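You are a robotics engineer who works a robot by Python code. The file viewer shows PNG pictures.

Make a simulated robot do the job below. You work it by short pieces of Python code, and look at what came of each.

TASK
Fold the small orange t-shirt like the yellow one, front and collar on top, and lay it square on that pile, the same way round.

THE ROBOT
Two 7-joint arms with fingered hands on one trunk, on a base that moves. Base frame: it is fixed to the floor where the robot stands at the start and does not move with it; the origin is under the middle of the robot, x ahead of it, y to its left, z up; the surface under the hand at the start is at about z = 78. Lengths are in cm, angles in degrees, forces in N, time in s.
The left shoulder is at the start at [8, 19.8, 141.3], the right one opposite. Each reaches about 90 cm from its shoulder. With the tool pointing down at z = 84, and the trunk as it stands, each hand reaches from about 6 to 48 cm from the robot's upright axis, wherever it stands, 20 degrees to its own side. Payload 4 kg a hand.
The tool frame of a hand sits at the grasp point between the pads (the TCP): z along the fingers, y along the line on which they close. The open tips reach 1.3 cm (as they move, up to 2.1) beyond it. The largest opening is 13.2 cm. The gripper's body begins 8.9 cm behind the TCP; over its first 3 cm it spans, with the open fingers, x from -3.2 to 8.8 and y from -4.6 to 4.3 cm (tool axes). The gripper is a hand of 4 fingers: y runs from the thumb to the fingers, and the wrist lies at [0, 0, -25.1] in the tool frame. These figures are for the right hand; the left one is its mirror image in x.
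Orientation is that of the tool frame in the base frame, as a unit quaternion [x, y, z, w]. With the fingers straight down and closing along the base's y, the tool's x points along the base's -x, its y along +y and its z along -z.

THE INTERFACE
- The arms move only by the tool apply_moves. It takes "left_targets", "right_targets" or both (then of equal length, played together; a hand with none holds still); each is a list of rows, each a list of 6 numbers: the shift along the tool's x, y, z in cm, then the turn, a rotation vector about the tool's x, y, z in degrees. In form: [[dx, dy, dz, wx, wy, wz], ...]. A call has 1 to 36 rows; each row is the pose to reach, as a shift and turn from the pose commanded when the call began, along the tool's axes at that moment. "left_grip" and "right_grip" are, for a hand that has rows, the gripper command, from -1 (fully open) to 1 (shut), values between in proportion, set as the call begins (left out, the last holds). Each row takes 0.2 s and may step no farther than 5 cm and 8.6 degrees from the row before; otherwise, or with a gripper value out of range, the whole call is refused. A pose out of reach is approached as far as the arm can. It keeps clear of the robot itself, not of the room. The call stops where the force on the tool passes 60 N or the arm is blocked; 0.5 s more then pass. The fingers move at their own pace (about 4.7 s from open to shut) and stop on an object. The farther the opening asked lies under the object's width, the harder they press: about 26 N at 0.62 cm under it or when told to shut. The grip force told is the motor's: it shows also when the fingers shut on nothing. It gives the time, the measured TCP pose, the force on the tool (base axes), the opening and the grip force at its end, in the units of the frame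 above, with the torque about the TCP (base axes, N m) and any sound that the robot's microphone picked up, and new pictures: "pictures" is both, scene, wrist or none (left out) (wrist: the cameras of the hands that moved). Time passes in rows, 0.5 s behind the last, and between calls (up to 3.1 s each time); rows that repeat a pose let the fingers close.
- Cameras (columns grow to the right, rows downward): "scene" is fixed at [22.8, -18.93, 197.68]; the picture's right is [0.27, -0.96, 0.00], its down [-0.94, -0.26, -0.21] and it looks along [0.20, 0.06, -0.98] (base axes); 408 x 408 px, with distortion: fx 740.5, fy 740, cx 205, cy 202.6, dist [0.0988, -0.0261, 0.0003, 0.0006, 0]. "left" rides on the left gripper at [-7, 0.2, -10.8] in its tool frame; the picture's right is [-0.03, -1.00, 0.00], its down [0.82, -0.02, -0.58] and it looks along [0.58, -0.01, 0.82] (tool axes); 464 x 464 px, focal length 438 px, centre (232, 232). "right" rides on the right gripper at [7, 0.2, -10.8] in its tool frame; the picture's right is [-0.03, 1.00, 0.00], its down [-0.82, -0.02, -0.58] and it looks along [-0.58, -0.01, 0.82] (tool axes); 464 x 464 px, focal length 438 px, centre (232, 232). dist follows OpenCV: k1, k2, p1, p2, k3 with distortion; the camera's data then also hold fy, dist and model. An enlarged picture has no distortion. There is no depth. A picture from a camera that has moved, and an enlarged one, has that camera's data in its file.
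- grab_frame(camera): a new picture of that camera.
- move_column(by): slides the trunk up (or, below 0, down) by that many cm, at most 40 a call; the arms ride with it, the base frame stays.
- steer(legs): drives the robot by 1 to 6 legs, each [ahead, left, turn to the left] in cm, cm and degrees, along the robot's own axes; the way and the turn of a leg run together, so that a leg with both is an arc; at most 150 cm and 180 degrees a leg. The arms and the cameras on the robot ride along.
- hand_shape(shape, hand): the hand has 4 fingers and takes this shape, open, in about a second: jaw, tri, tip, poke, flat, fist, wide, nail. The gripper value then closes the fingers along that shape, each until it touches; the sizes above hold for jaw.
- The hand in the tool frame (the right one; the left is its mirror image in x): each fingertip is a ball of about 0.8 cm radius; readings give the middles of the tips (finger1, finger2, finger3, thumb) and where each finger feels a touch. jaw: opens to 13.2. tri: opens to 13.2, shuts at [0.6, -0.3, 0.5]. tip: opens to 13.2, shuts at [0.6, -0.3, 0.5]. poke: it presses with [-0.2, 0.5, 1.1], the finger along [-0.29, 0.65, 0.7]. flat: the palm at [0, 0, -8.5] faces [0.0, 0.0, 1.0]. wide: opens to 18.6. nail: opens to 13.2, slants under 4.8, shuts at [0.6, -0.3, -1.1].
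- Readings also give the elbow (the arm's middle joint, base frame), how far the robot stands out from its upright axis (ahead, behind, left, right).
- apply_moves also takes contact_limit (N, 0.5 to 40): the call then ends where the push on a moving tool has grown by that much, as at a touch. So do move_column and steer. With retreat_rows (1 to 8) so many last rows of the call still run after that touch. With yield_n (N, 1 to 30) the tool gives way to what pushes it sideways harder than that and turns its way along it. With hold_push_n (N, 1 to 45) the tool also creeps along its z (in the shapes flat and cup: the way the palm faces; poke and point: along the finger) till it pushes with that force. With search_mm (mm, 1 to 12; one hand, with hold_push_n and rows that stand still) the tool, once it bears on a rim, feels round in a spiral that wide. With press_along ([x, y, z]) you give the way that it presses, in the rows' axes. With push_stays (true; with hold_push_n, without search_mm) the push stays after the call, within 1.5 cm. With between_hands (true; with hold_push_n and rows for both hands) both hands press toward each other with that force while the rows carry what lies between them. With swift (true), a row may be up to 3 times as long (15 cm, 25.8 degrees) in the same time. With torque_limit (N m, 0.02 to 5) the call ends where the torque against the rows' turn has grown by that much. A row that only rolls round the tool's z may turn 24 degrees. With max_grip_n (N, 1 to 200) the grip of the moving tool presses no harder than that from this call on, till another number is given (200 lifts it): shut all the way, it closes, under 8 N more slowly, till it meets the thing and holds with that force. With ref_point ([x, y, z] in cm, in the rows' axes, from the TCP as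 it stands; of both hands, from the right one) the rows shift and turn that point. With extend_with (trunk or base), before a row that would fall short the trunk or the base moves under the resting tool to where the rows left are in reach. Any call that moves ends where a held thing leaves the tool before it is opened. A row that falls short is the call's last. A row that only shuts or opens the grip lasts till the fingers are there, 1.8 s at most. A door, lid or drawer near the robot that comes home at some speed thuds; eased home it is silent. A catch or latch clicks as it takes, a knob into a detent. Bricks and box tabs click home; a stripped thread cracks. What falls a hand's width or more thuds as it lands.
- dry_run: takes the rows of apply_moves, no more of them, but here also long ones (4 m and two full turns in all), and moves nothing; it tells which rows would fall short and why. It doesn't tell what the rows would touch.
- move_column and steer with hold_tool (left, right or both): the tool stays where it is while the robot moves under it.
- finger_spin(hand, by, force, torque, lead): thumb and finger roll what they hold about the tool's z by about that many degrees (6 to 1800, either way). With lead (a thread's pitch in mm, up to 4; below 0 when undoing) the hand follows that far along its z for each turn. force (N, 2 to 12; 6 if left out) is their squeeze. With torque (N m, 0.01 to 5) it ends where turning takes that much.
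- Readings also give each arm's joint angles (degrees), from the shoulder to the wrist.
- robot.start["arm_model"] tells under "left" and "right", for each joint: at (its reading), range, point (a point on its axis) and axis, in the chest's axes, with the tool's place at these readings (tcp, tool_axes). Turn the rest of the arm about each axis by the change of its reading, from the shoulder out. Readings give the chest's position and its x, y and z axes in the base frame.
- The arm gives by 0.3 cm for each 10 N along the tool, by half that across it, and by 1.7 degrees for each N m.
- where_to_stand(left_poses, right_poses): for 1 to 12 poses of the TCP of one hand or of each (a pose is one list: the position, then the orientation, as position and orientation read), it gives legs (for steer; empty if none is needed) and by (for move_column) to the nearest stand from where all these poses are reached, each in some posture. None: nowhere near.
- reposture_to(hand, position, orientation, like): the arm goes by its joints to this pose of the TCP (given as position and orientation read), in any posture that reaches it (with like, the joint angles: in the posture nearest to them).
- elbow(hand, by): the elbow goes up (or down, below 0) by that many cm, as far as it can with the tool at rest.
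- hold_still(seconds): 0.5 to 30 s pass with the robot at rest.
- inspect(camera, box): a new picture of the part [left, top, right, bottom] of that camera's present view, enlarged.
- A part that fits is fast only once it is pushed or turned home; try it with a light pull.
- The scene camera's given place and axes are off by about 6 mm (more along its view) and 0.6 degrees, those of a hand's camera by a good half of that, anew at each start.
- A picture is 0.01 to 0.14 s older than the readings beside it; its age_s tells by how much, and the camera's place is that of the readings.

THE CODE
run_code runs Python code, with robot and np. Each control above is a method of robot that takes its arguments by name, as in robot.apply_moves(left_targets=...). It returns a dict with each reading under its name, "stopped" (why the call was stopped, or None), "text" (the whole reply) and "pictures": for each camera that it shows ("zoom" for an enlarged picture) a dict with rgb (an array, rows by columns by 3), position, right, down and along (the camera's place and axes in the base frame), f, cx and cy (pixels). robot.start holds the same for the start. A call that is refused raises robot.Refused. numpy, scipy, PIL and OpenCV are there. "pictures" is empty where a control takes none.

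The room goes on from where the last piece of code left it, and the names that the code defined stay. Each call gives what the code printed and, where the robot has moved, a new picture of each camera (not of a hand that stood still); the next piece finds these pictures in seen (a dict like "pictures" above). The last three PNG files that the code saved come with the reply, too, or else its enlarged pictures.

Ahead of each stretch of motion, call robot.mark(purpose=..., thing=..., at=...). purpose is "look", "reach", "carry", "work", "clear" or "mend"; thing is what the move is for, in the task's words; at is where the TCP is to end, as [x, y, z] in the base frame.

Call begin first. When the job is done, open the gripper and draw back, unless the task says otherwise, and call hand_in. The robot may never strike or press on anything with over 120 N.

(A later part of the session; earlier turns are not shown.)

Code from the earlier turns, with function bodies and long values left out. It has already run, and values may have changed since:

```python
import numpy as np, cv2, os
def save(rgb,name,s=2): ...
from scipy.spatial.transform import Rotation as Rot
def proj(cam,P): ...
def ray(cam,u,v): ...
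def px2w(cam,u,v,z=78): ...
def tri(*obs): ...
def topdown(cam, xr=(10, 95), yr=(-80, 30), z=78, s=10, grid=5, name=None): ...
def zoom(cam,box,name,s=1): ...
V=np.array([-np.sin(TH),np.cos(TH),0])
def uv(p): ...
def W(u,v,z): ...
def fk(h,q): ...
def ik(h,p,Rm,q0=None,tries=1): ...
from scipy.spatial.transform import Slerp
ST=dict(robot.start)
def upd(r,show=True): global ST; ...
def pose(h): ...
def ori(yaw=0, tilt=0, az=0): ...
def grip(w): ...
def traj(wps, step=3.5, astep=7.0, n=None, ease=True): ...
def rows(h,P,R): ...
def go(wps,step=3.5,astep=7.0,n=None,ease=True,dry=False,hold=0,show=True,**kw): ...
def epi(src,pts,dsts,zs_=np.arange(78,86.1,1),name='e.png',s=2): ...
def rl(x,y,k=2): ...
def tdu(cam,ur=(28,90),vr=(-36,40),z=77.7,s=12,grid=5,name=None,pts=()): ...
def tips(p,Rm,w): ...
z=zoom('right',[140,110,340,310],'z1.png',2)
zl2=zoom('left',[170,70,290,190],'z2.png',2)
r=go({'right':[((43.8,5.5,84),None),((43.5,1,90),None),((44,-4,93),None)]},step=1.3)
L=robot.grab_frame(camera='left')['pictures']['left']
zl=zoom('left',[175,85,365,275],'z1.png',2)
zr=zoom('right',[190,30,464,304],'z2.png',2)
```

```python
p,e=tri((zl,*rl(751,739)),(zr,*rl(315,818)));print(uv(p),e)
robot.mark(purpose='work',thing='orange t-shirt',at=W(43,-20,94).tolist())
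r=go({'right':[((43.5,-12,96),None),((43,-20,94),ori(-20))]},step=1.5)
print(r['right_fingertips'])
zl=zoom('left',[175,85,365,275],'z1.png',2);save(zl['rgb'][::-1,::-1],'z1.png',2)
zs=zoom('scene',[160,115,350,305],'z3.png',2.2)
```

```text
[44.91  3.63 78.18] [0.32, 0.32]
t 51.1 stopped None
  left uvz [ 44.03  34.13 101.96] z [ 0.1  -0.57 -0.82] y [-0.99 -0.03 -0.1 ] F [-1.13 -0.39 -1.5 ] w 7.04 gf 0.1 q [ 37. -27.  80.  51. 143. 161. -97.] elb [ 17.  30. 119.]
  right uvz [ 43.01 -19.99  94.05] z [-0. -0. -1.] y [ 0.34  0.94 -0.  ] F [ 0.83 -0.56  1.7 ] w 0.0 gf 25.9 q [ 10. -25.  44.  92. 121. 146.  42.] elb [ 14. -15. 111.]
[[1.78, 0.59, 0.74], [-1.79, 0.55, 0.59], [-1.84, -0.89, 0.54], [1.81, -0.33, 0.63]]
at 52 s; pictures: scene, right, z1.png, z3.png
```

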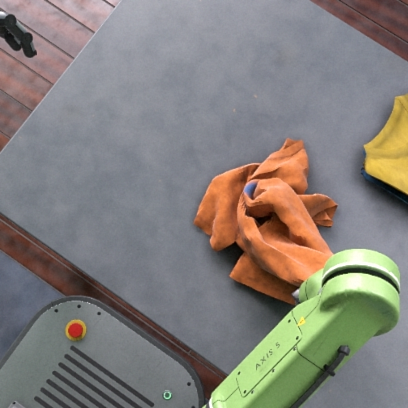

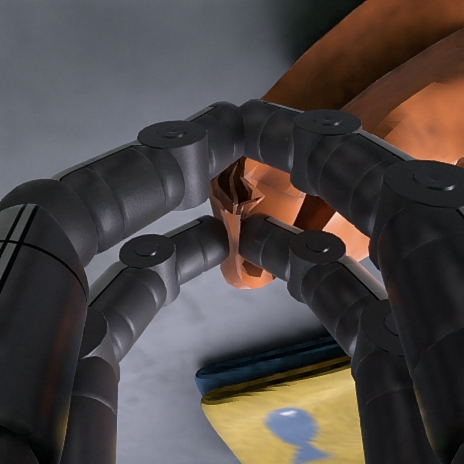

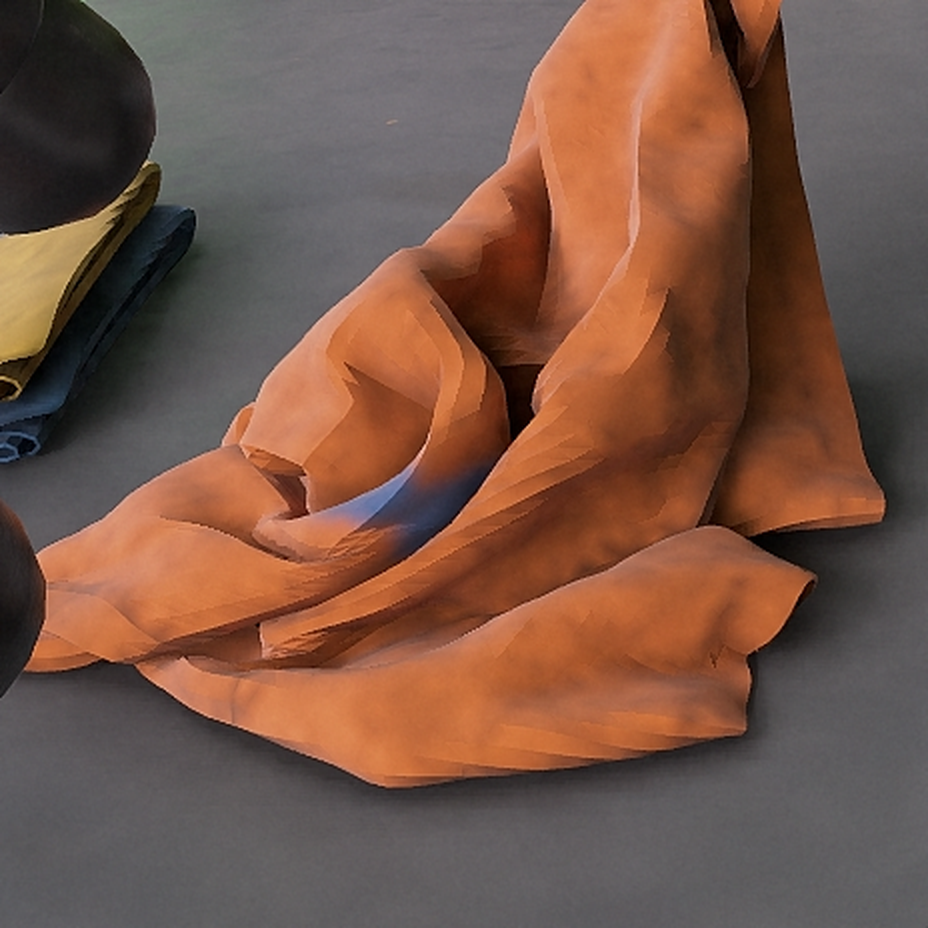

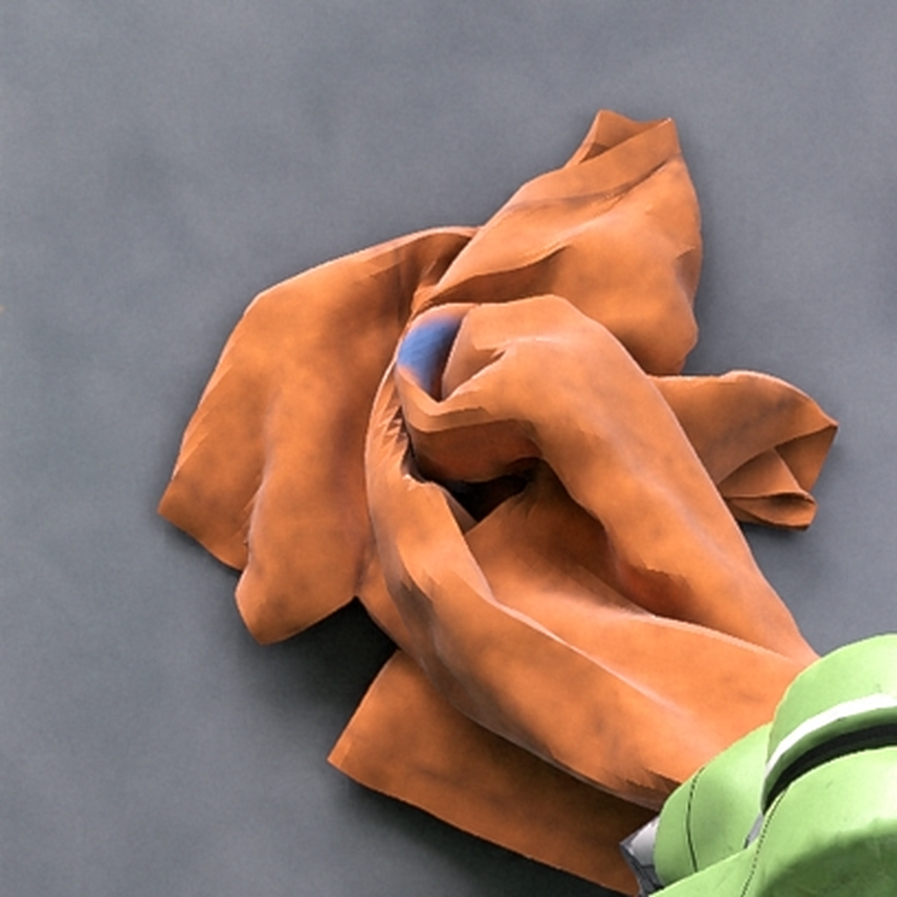

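```python
p,e=tri((zl,*rl(884,521)),(zs,330/2.2,763/2.2));print(uv(p),e)
zs2=zoom('scene',[222,240,300,318],'z1.png',2.2)
zl2=zoom('left',[170,150,240,220],'z2.png',2);save(zl2['rgb'][::-1,::-1],'z2.png',2)
tdu(zs,(32,68),(-20,16),z=78.2,s=25,grid=2,name='t1.png')
```

```text
[41.35 -6.11 78.5 ] [0.27, 0.27]
at 55 s; pictures: z1.png, z2.png, t1.png
```

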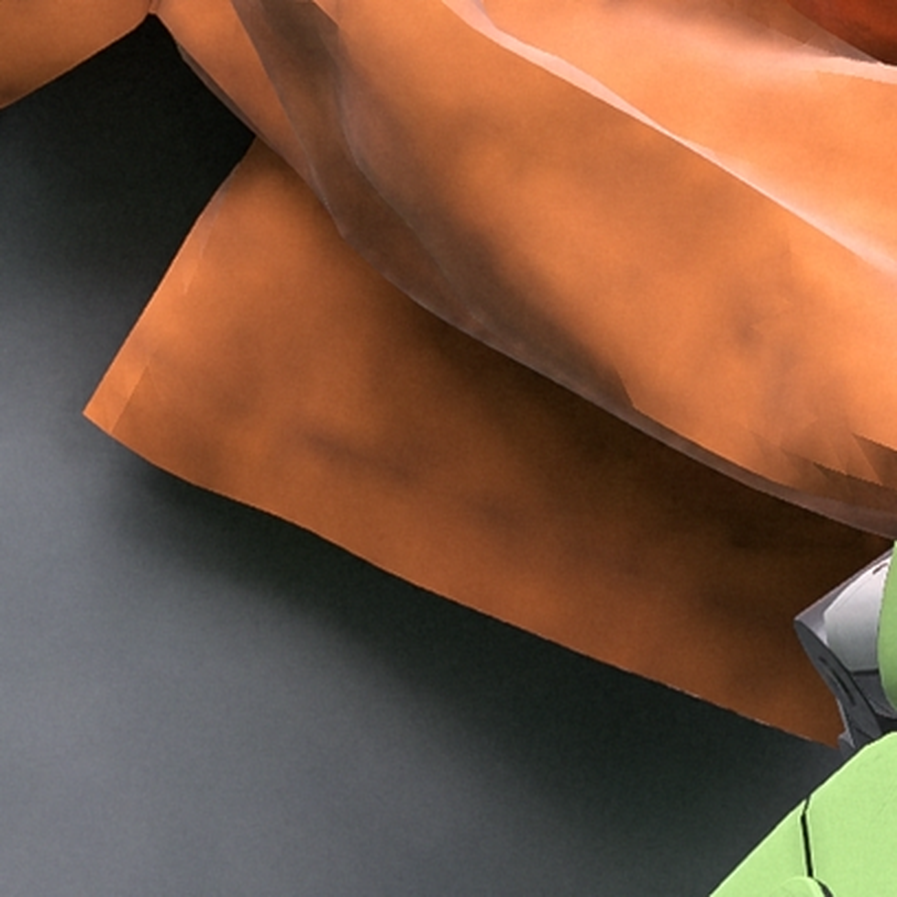

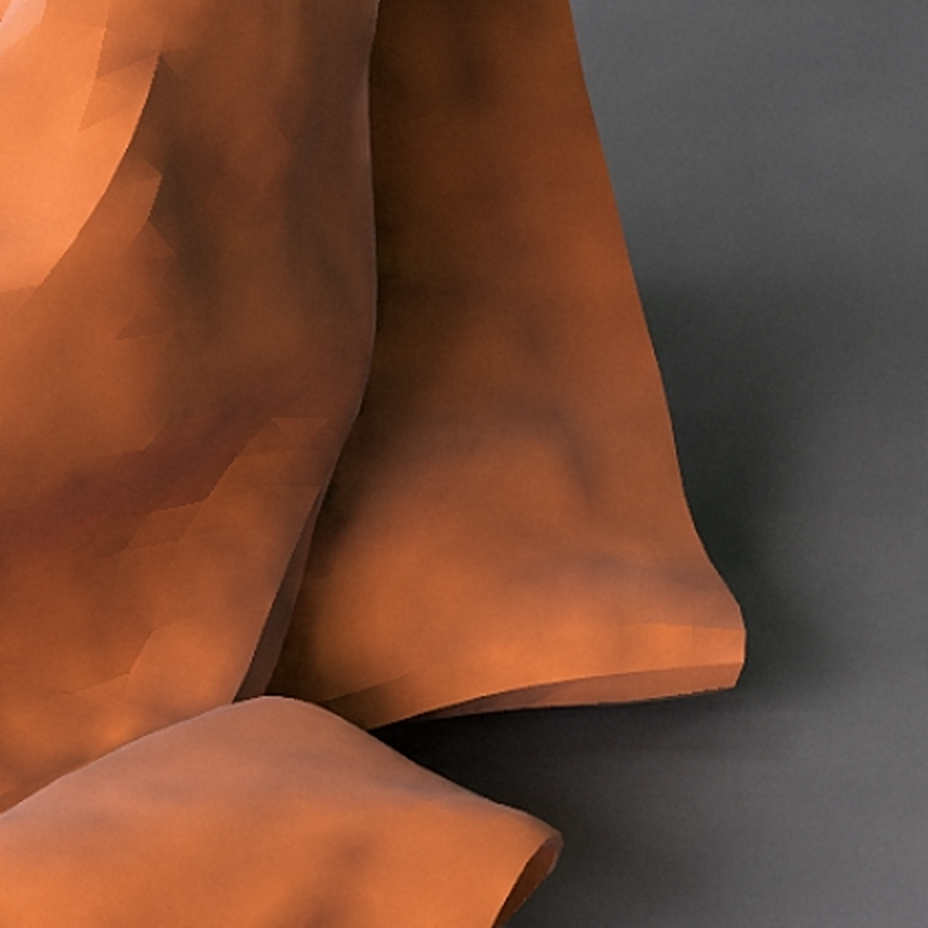

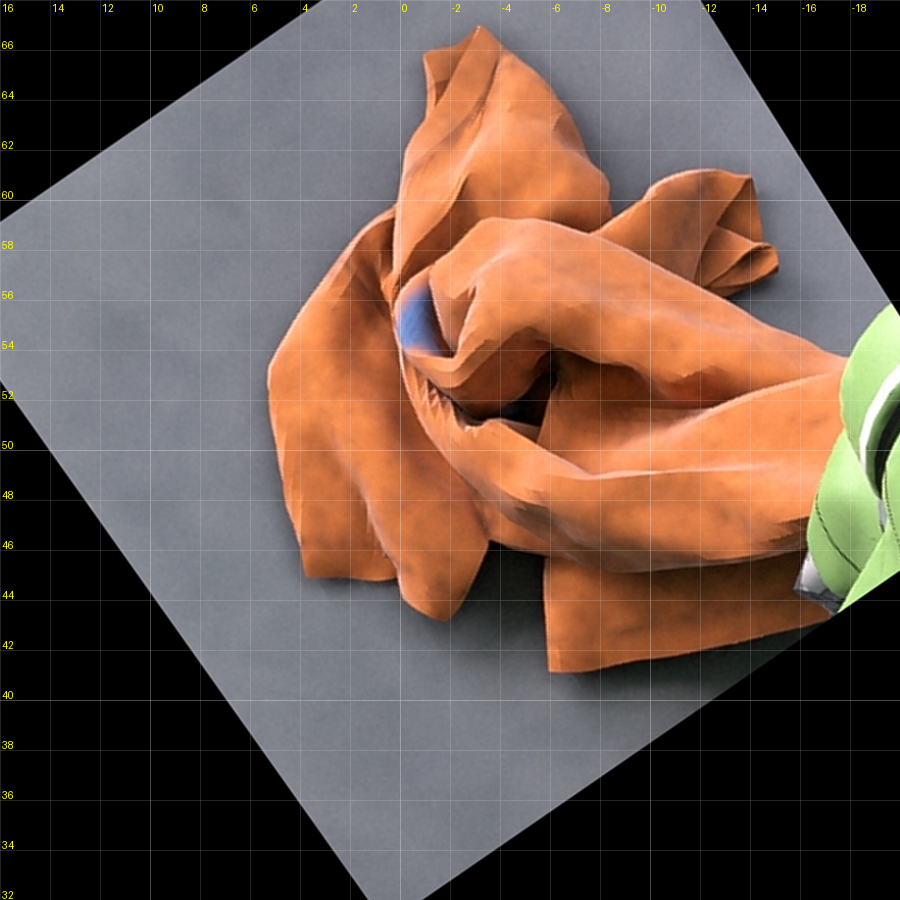

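```python
wp={'right':[((44,-14,102),ori(-15,5,10)),((45,-6,110),ori(-10,15,10))]}
go(wp,dry=True)
robot.mark(purpose='work',thing='orange t-shirt',at=W(45,-6,110).tolist())
r=go(wp,step=1.5)
print(r['right_fingertips'])
zl=zoom('left',[110,100,370,360],'z1.png',2);save(zl['rgb'][::-1,::-1],'z1.png',2)
```

```text
8 rows: every row is in reach
right fingertips at the last pose, as now bent (base frame): [[39.5, -18.9, 108.9], [42.5, -20.7, 109.9], [41.8, -22.0, 109.9], [39.1, -19.7, 108.9]]
t 60.5 stopped None
  left uvz [ 44.03  34.16 101.95] z [ 0.1  -0.57 -0.82] y [-1.   -0.03 -0.09] F [-1.51 -1.15 -1.4 ] w 7.04 gf 0.0 q [ 37. -26.  78.  53. 143. 162. -97.] elb [ 17.  30. 119.]
  right uvz [ 44.98  -6.06 110.01] z [ 0.25  0.04 -0.97] y [0.17 0.98 0.09] F [0.69 0.13 0.9 ] w 0.0 gf 26.0 q [-15. -36.  71.  97. 105. 163.  42.] elb [ 15. -14. 116.]
[[1.78, 0.59, 0.74], [-1.79, 0.55, 0.59], [-1.84, -0.89, 0.54], [1.81, -0.33, 0.63]]
at 61 s; pictures: scene, right, z1.png
```

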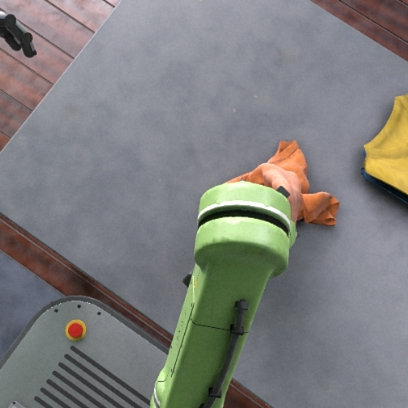

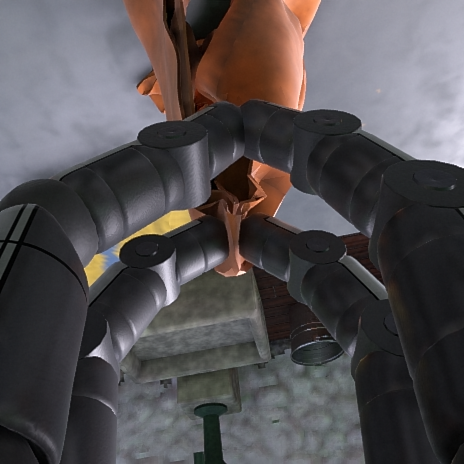

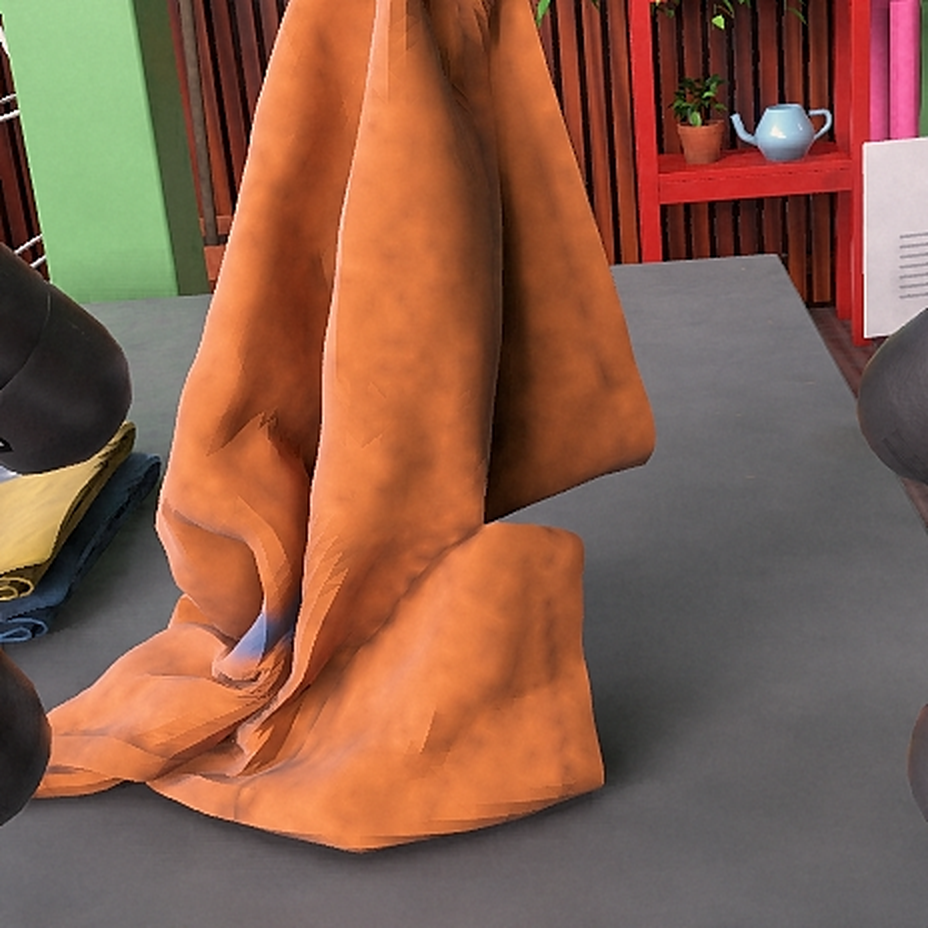

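```python
zr=zoom('right',[110,0,270,160],'z1.png',2);save(zr['rgb'][::-1,::-1],'z1.png',2)
zl2=zoom('left',[160,190,260,290],'z2.png',2);save(zl2['rgb'][::-1,::-1],'z2.png',2)
zl3=zoom('left',[130,290,304,464],'z3.png',2);save(zl3['rgb'][::-1,::-1],'z3.png',2)
```

```text
at 64 s; pictures: z1.png, z2.png, z3.png
```

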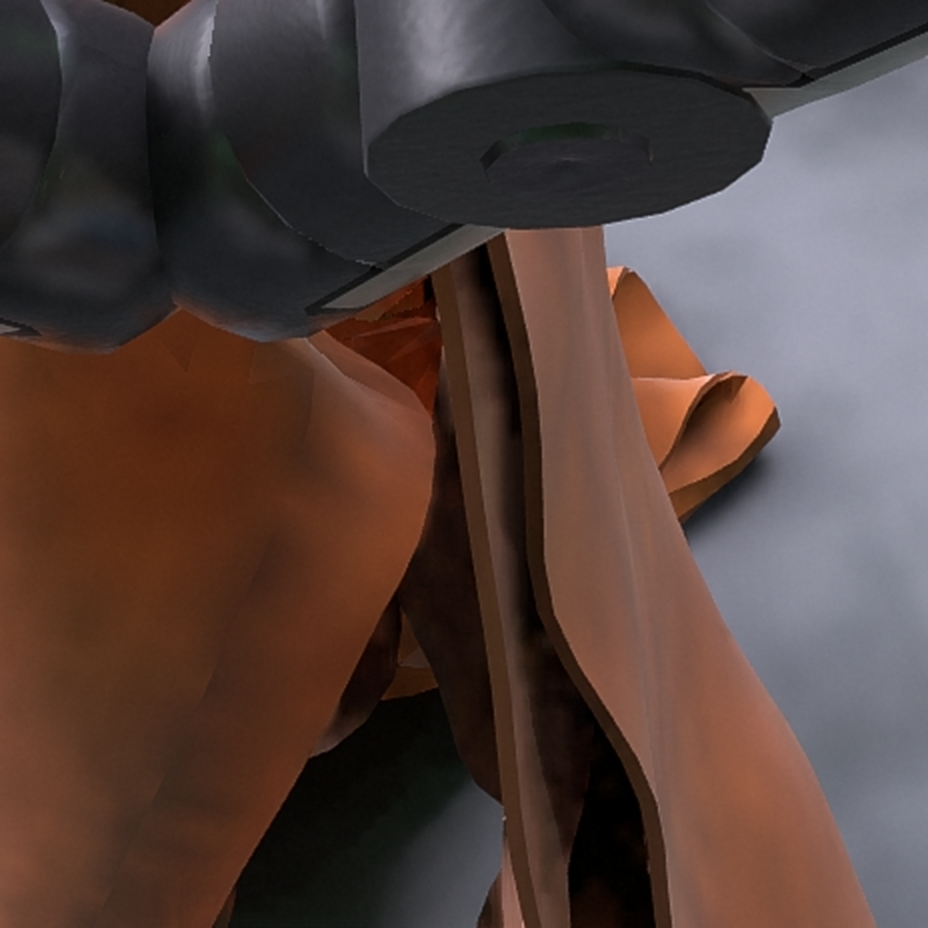

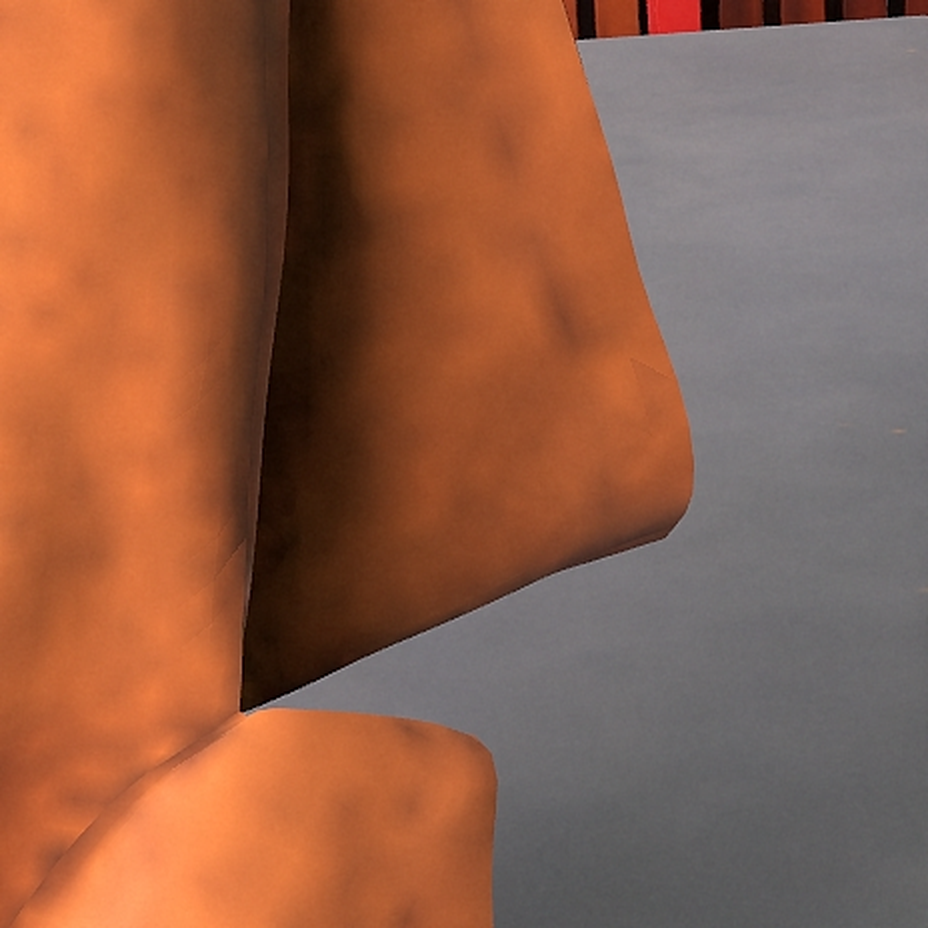

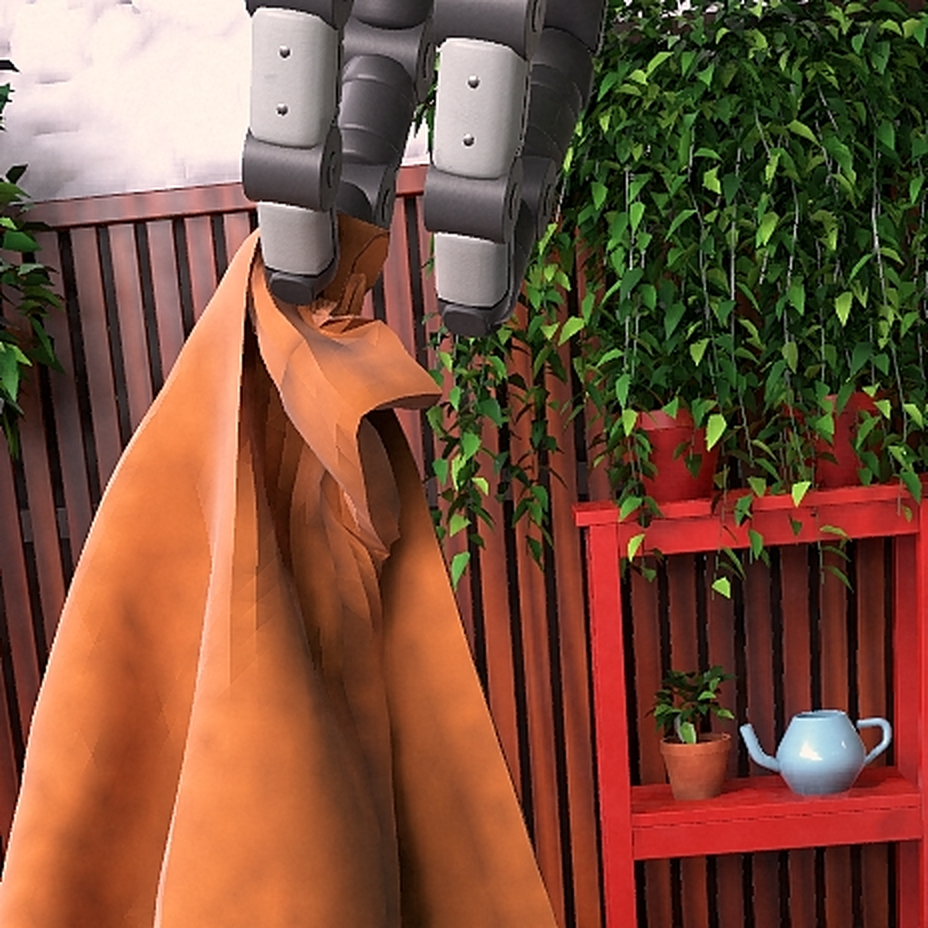

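```python
def plane_hit(camA,a1,a2,camB,b):
    o,d1=ray(camA,*a1);_,d2=ray(camA,*a2);n=np.cross(d1,d2);ob,db=ray(camB,*b)
    return ob+db*((o-ob)@n)/(db@n)
for b in [(690,480),(640,270),(580,40)]:
    print(uv(plane_hit(zr,rl(460,270),rl(590,900),zl2,rl(*b))), uv(plane_hit(zr,rl(440,280),rl(530,920),zl2,rl(*b))))
for v in(-6,-8,-10):
    o,d=ray(zl2,*rl(665,535));print(uv(o+d*(v-o@V)/(d@V)))
    o,d=ray(zl2,*rl(245,712));print('  ',uv(o+d*(v-o@V)/(d@V)))
def axes(z,y):
    z=W(*z);z/=np.linalg.norm(z);y=W(*y);y=y-z*(y@z);y/=np.linalg.norm(y)
    return Rot.from_matrix(np.c_[np.cross(y,z),y,z])
def chk(h,p,Rm,q0=None,tries=1):
    C=np.array(ST['chest axes']).T;c=np.array(ST['chest position'])
    q,e=ik(h,C.T@(W(*p)-c),C.T@Rm.as_matrix(),ST[h+'_joint angles'] if q0 is None else q0,tries)
    pts=np.array([uv(C@x+c) for x in fk(h,q)[2]])
    print(h,p,'err',round(e,1),'q',q.round(0),'elbow',pts[3].round(),'wrist',pts[5].round());return q
for y in (1,-1):
  for p in [(36,-8,92),(42,-8,89),(48,5,89)]:
    chk('left',p,axes((np.cos(.5),0,-np.sin(.5)),(0,y,0)),tries=4)
```

```text
[41.33 -8.2  87.69] [41.36 -7.16 88.05]
[41.88 -7.97 90.88] [41.9  -7.1  91.13]
[42.53 -7.74 94.21] [42.54 -7.05 94.38]
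[41.77 -6.   87.69]
   [47.7  -6.   85.44]
[41.72 -8.   86.96]
   [47.88 -8.   84.62]
[ 41.68 -10.    86.22]
   [ 48.06 -10.    83.8 ]
left (36, -8, 92) err 0.0 q [-86. -24.  48.  57.  88.  98. -25.] elbow [ 12.  22. 112.] wrist [ 14.  -8. 104.]
left (42, -8, 89) err 0.0 q [-76. -17.  41.  53.  92.  84. -19.] elbow [ 13.  20. 112.] wrist [ 20.  -8. 101.]
left (48, 5, 89) err 0.0 q [-54. -35.  42.  70. 100.  61. -22.] elbow [  9.  28. 112.] wrist [ 26.   5. 101.]
left (36, -8, 92) err 0.0 q [-86. -16.  30.  72.  87. 101. 150.] elbow [ 11.  22. 110.] wrist [ 14.  -8. 104.]
left (42, -8, 89) err 0.0 q [-76. -11.  26.  65.  92.  86. 157.] elbow [ 12.  21. 110.] wrist [ 20.  -8. 101.]
left (48, 5, 89) err 0.0 q [-54. -28.  26.  82. 102.  63. 153.] elbow [  8.  29. 110.] wrist [ 26.   5. 101.]
at 64 s; pictures: none, as the robot has not moved
```

```python
def sim(h,wps,q=None,n=6,verbose=True):
    C=np.array(ST['chest axes']).T;c=np.array(ST['chest position'])
    p0,r0=pose(h);p0=uv(p0);q=np.array(ST[h+'_joint angles']) if q is None else q
    for p,r in wps:
        p=np.array(p,float);sl=Slerp([0,1],Rot.concatenate([r0,r]));em=0
        for t in np.arange(1,n+1)/n:
            q,e=ik(h,C.T@(W(*(p0+(p-p0)*t))-c),C.T@sl(t).as_matrix(),q);em=max(em,e)
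        pts=np.array([uv(C@x+c) for x in fk(h,q)[2]])
        print(h,p,'maxerr %.1f end %.1f'%(em,e),'q',q.round(0),'elbow',pts[3].round(),'wrist',pts[5].round());p0,r0=p,r
    return q
for y in (1,-1):
    Rg=axes((np.cos(.45),0,-np.sin(.45)),(0,y,0))
    sim('left',[((40,5,93),Rg),((49,5,89),Rg),((48,18,105),ori(-90*y,40,0)),((48,18,125),ori(-90*y,55,0)),((62,-5,122),ori(-90*y-90,45,-20)),((62,30,82),ori(-90*y-90,20,0))])
```

```text
left [40.  5. 93.] maxerr 0.0 end 0.0 q [-73. -40.  33.  89.  90.  85. -25.] elbow [  9.  33. 111.] wrist [ 17.   5. 104.]
left [49.  5. 89.] maxerr 0.0 end 0.0 q [-53. -28.  28.  78.  97.  60. -21.] elbow [  9.  28. 110.] wrist [ 26.   5. 100.]
left [ 48.  18. 105.] maxerr 3.4 end 3.4 q [ -28.  -64.   73.   95.  135.   79. -170.] elbow [  3.  29. 118.] wrist [ 30.  15. 122.]
left [ 48.  18. 125.] maxerr 6.4 end 6.4 q [ -38.  -64.   73.  118.  117.   89. -170.] elbow [  4.  30. 118.] wrist [ 25.  14. 134.]
left [ 62.  -5. 122.] maxerr 21.3 end 21.3 q [ -42.  -15.   93.    4.   96.   30. -170.] elbow [ 21.  16. 125.] wrist [ 43.  -3. 117.]
left [62. 30. 82.] maxerr 20.8 end 0.0 q [  6.  -5.  63.  12.  19. -60. -83.] elbow [ 26.  27. 119.] wrist [ 53.  30. 106.]
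left [40.  5. 93.] maxerr 8.9 end 0.0 q [-73. -16. -13. 116.  91.  87. 149.] elbow [  8.  34. 109.] wrist [ 17.   5. 104.]
left [49.  5. 89.] maxerr 0.0 end 0.0 q [-53.  -7. -14. 103.  99.  62. 154.] elbow [  8.  29. 108.] wrist [ 26.   5. 100.]
left [ 48.  18. 105.] maxerr 0.0 end 0.0 q [-19. -20.  11. 137. 134. 108. -20.] elbow [  7.  26. 108.] wrist [ 32.  18. 124.]
left [ 48.  18. 125.] maxerr 0.0 end 0.0 q [-24. -20.  43. 138. 108. 137. -44.] elbow [ 15.  23. 112.] wrist [ 27.  18. 139.]
left [ 62.  -5. 122.] maxerr 0.0 end 0.0 q [ -36.   14.   39.   88.  128.  120. -102.] elbow [ 27.  14. 118.] wrist [ 45.   1. 140.]
left [62. 30. 82.] maxerr 0.0 end 0.0 q [   6.   10.   11.   67.  160.   80. -120.] elbow [ 23.  26. 110.] wrist [ 53.  30. 106.]
at 64 s; pictures: none, as the robot has not moved
```

```python
Rg=axes((np.cos(.45),0,-np.sin(.45)),(0,-1,0))
lw=[((41,22,100),ori(135,30,-40)),((38,9,95),ori(172,50,-5)),((38.5,4,91.5),Rg)]
sim('left',lw)
wp={'left':lw,'right':[((48,0,110),None),((51,6,110),None),(None,None)]}
go(wp,dry=True)
```

```text
left [ 41.  22. 100.] maxerr 0.0 end 0.0 q [ 14. -35.  29. 124. 162. 122.  -4.] elbow [  4.  23. 111.] wrist [ 31.  30. 122.]
left [38.  9. 95.] maxerr 1.2 end 0.0 q [-63. -27. -10. 134. 113.  84. 125.] elbow [  4.  38. 111.] wrist [ 19.  11. 111.]
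left [38.5  4.  91.5] maxerr 0.0 end 0.0 q [-78. -14. -14. 113.  88.  91. 152.] elbow [  9.  33. 109.] wrist [ 16.   4. 102.]
17 rows: left hand would fall short: row 9, 10, 11, 12, 13, 14, 15, 16, 17 (row 9: joint 5 at its end (1 is at the shoulder); short by 1.6 cm and 5.0 degrees; another posture of the arm reaches the last pose; with extend_with the robot looks for a place from which the rows are in reach)
left fingertips at the last pose, as now bent (base frame): [[36.1, -12.6, 89.6], [37.6, -13.2, 92.8], [40.3, -5.2, 92.9], [38.9, -4.6, 89.6]]
right fingertips at the last pose, as now bent (base frame): [[49.1, -9.5, 109.0], [52.1, -11.2, 110.0], [51.4, -12.5, 109.9], [48.6, -10.3, 109.0]]
at 66 s; pictures: scene
```

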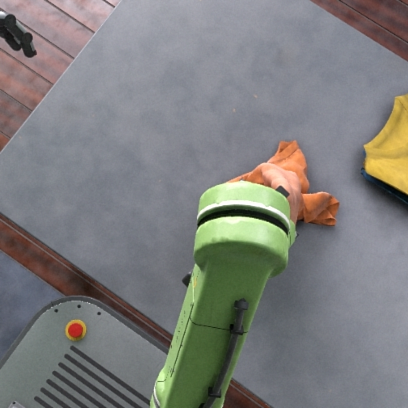

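```python
cands={
'A':[((44,22,98),ori(130,20,-60)),((41,10,95),ori(170,35,-10)),((38.5,4,91.5),Rg)],
'B':[((41,20,96),ori(130,45,-55)),((38,10,93),ori(165,55,-20)),((38.5,4,91.5),Rg)],
'C':[((42,22,94),ori(130,30,-40)),((39,10,92),ori(170,50,-5)),((38.5,4,91.5),Rg)],
}
for n,lw in cands.items():
    print(n);go({'left':lw,'right':[((48,0,110),None),((51,6,110),None),(None,None)]},dry=True)
```

```text
A
20 rows: every row is in reach
left fingertips at the last pose, as now bent (base frame): [[36.1, -12.6, 89.6], [37.6, -13.2, 92.8], [40.3, -5.2, 92.9], [38.9, -4.6, 89.6]]
right fingertips at the last pose, as now bent (base frame): [[49.1, -9.5, 109.0], [52.1, -11.2, 110.0], [51.4, -12.5, 109.9], [48.6, -10.3, 109.0]]
B
16 rows: left hand would fall short: row 5, 6, 7, 8, 9, 10, 11, 12, 13, 14, 15, 16 (row 5: joint 5 at its end (1 is at the shoulder); short by 2.2 cm and 6.0 degrees; another posture of the arm reaches the last pose; with extend_with the robot looks for a place from which the rows are in reach)
left fingertips at the last pose, as now bent (base frame): [[36.1, -12.6, 89.6], [37.6, -13.2, 92.8], [40.3, -5.2, 92.9], [38.9, -4.6, 89.6]]
right fingertips at the last pose, as now bent (base frame): [[49.1, -9.5, 109.0], [52.1, -11.2, 110.0], [51.4, -12.5, 109.9], [48.6, -10.3, 109.0]]
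C
17 rows: left hand would fall short: row 6, 7, 8, 9, 10, 11, 12, 13, 14, 15, 16, 17 (row 6: joint 5 at its end (1 is at the shoulder); short by 1.8 cm and 5.0 degrees; another posture of the arm reaches the last pose; with extend_with the robot looks for a place from which the rows are in reach)
left fingertips at the last pose, as now bent (base frame): [[36.1, -12.6, 89.6], [37.6, -13.2, 92.8], [40.3, -5.2, 92.9], [38.9, -4.6, 89.6]]
right fingertips at the last pose, as now bent (base frame): [[49.1, -9.5, 109.0], [52.1, -11.2, 110.0], [51.4, -12.5, 109.9], [48.6, -10.3, 109.0]]
at 69 s; pictures: scene
```

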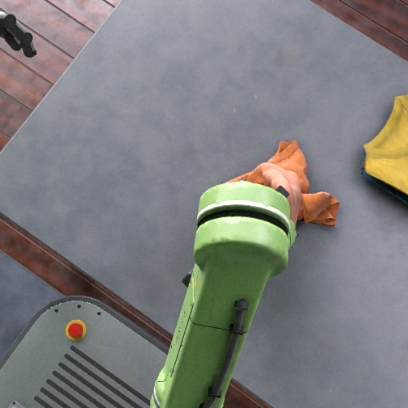

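```python
robot.mark(purpose='reach',thing='orange t-shirt',at=W(38.5,4,91.5).tolist())
r=go({'left':cands['A'],'right':[((48,0,110),None),((51,6,110),None),(None,None)]},left_grip=grip(6))
L5=robot.grab_frame(camera='left')['pictures']['left'];save(L5['rgb'],'l.png',2)
```

```text
t 73.2 stopped None
  left uvz [38.52  3.97 91.54] z [ 0.9  -0.   -0.44] y [-0. -1. -0.] F [ 1.26 -2.42 -1.2 ] w 5.94 gf 0.1 q [-78. -28.  14.  98.  88.  91. 153.] elb [  9.  33. 109.]
  right uvz [ 50.97   6.04 109.99] z [ 0.25  0.04 -0.97] y [0.17 0.98 0.09] F [ 0.51 -0.88  1.  ] w 0.0 gf 26.3 q [-30. -14.  70.  72. 112. 151.  66.] elb [ 22.  -9. 118.]
at 73 s; pictures: scene, right, left, l.png
```

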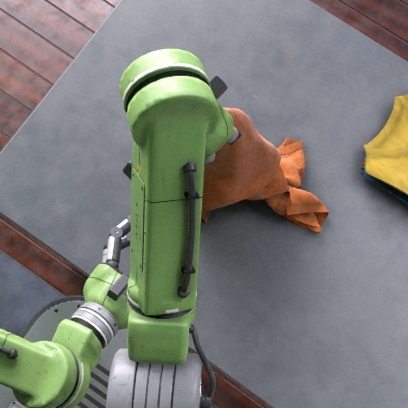

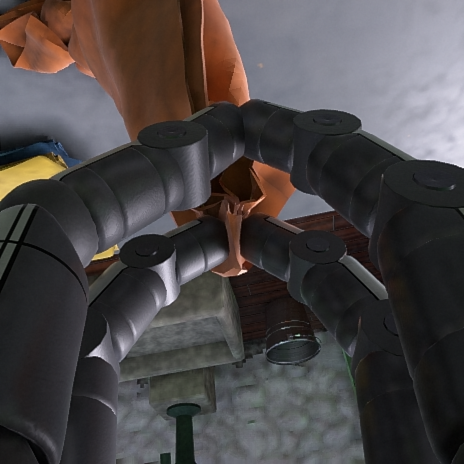

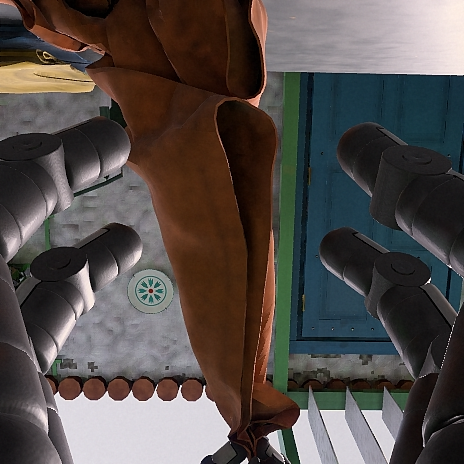

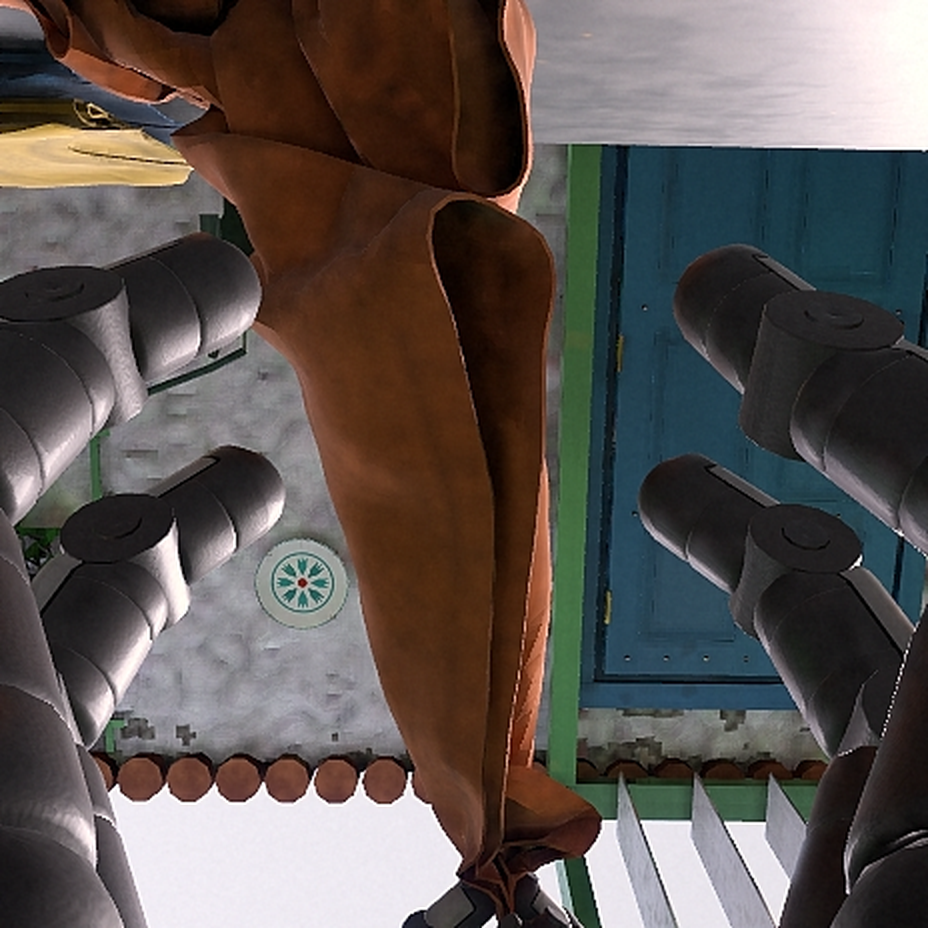

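```python
def enh(rgb,name,rot=False,s=2,clip=3.0):
    lab=cv2.cvtColor(rgb.astype(np.uint8),cv2.COLOR_RGB2LAB);lab[...,0]=cv2.createCLAHE(clip,(4,4)).apply(lab[...,0])
    o=cv2.cvtColor(lab,cv2.COLOR_LAB2RGB);save(o[::-1,::-1] if rot else o,name,s)
za=zoom('left',[80,20,300,240],'z1.png',2);enh(za['rgb'],'z1.png',True)
zb=zoom('left',[170,330,304,464],'z2.png',2);enh(zb['rgb'],'z2.png',True)
zc=zoom('scene',[190,100,340,250],'z3.png',2);enh(zc['rgb'],'z3.png',False,2.2,2)
```

```text
at 77 s; pictures: z1.png, z2.png, z3.png
```

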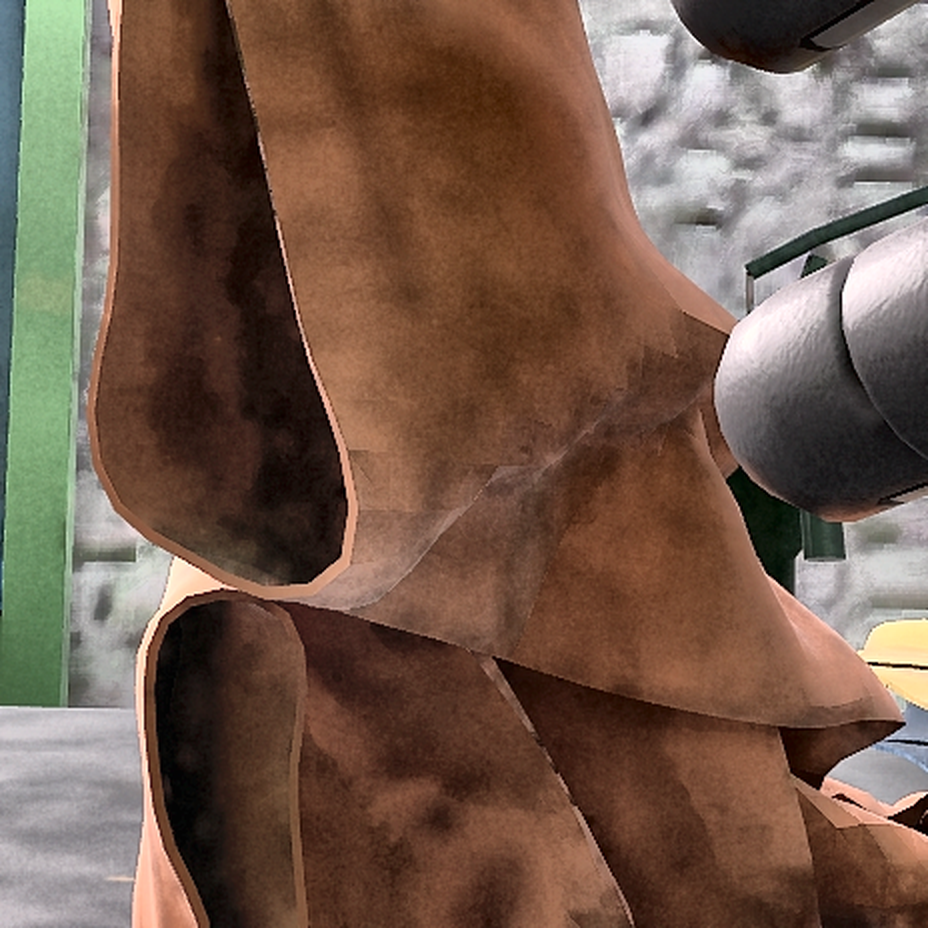

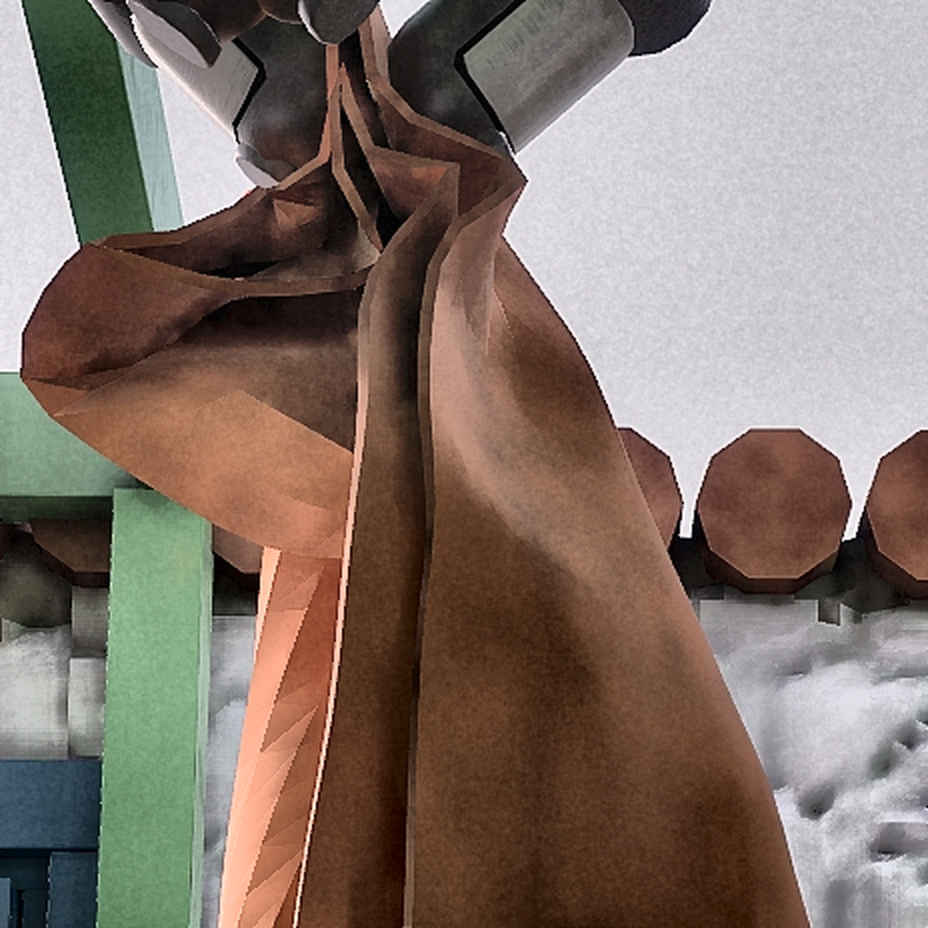

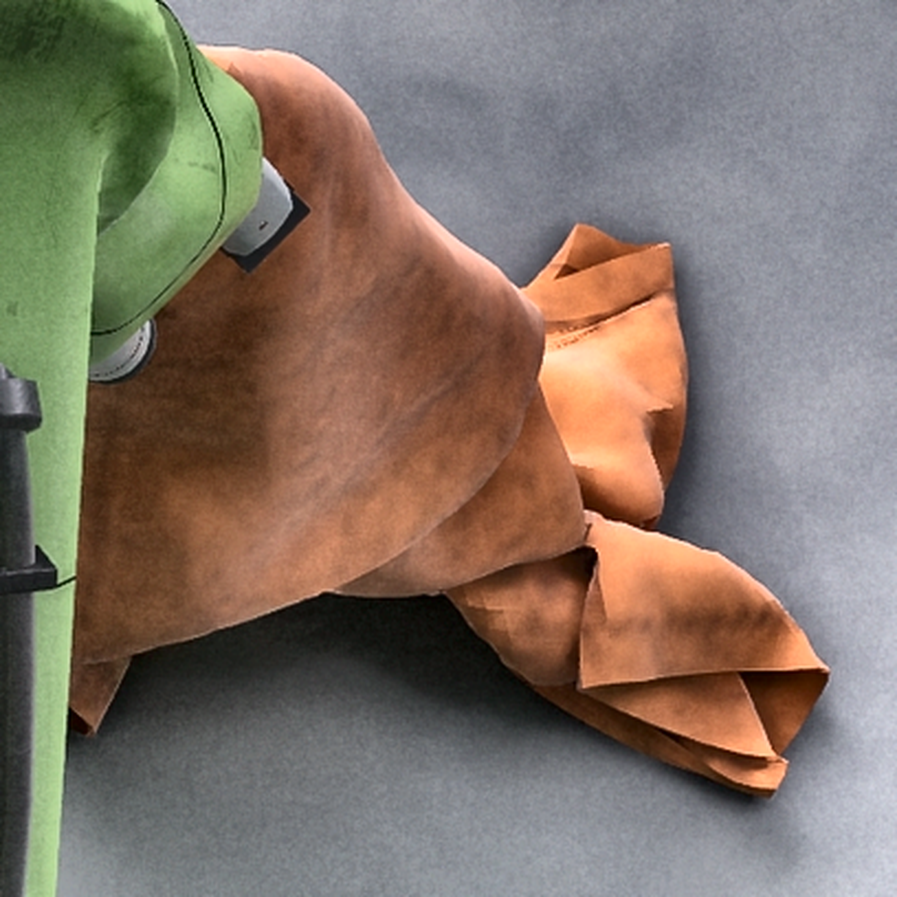

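```python
o,d=ray(L5,232,98)
for t in (18,20,22,24):print(uv(o+d*t))
o,d=ray(L5,247,300)
for t in (22,24,26,28):print(' ',uv(o+d*t))
r=go({'left':[((43.5,3.9,90.5),None)]},step=2)
L6=robot.grab_frame(camera='left')['pictures']['left'];save(L6['rgb'],'l.png',2)
```

```text
[43.6   3.99 87.6 ]
[45.58  4.   87.34]
[47.57  4.02 87.08]
[49.55  4.03 86.82]
  [46.61  4.95 96.85]
  [48.51  5.05 97.48]
  [50.4   5.15 98.11]
  [52.3   5.25 98.74]
t 80.4 stopped None
  left uvz [43.53  3.91 90.48] z [ 0.9  -0.   -0.44] y [-0. -1. -0.] F [ 1.14 -2.99 -2.7 ] w 5.94 gf 0.0 q [-66. -24.  12.  95.  94.  76. 154.] elb [  8.  31. 109.]
  right uvz [ 50.97   6.03 109.99] z [ 0.25  0.04 -0.97] y [0.17 0.98 0.09] F [ 0.67 -0.72  1.1 ] w 0.0 gf 26.1 q [-30. -14.  70.  72. 112. 151.  66.] elb [ 22.  -9. 118.]
at 81 s; pictures: scene, left, l.png
```

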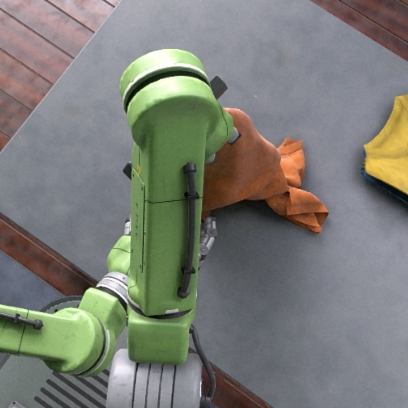

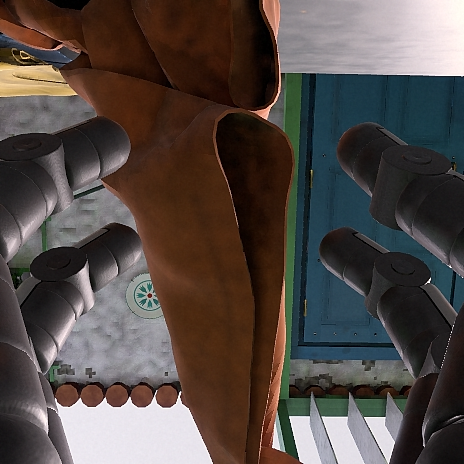

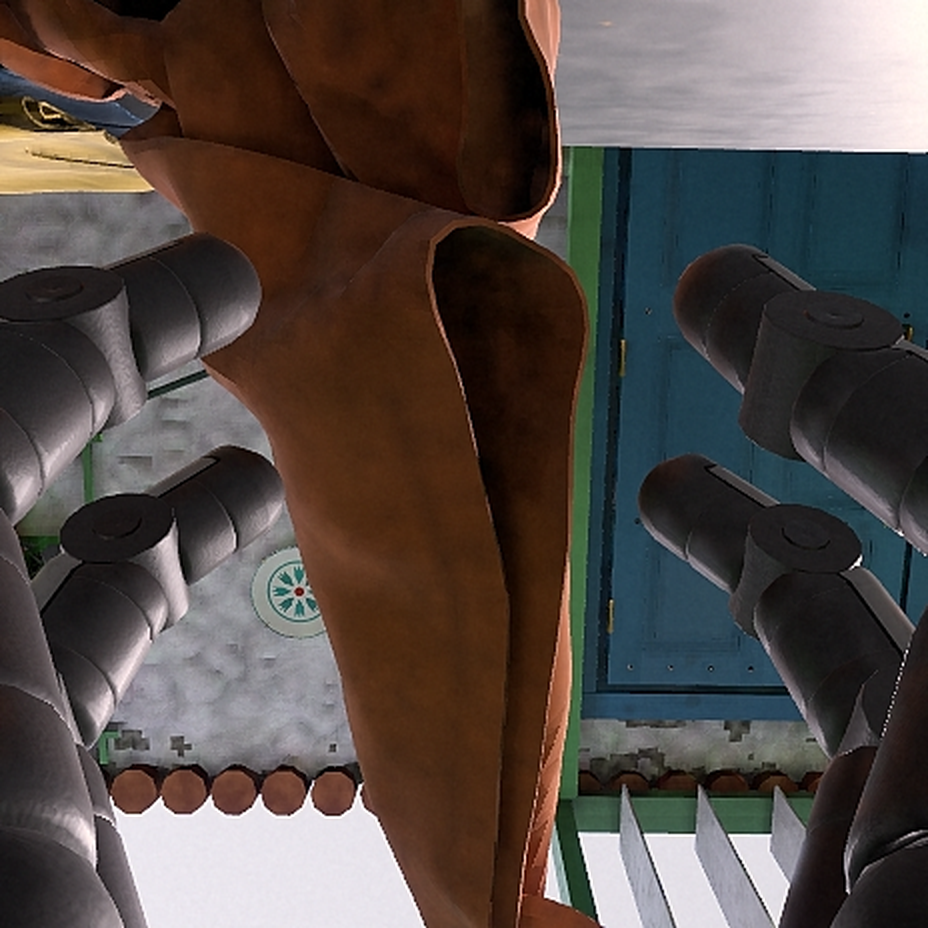

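```python
for a,b in [((430,232),(428,268)),((555,272),(587,312)),((472,195),(478,221)),((505,195),(512,221))]:
    p,e=tri((L5,a[0]/2,a[1]/2),(L6,b[0]/2,b[1]/2));print(uv(p),e)
robot.mark(purpose='reach',thing='orange t-shirt',at=W(52.3,4.7,90).tolist())
Rg2=axes((np.cos(.36),0,-np.sin(.36)),(0,-1,0))
r=go({'left':[((52.2,4.7,90.0),Rg2)]},step=2)
L7=robot.grab_frame(camera='left')['pictures']['left'];save(L7['rgb'],'l.png',2)
```

```text
[45.36  3.3  88.14] [0.02, 0.02]
[48.12  6.35 88.78] [0.01, 0.01]
[44.43  4.13 87.47] [0.03, 0.03]
[46.21  4.83 87.25] [0.11, 0.11]
t 82.4 stopped None
  left uvz [52.17  4.72 89.99] z [ 0.94  0.   -0.35] y [ 0. -1.  0.] F [ 0.55 -4.04 -1.  ] w 5.94 gf 0.1 q [-50. -16.   9.  86.  93.  57. 161.] elb [  9.  27. 108.]
  right uvz [ 50.96   6.03 110.  ] z [ 0.25  0.04 -0.97] y [0.17 0.98 0.09] F [ 0.58 -0.75  1.  ] w 0.0 gf 25.8 q [-30. -14.  70.  72. 112. 151.  66.] elb [ 22.  -9. 118.]
at 83 s; pictures: scene, left, l.png
```

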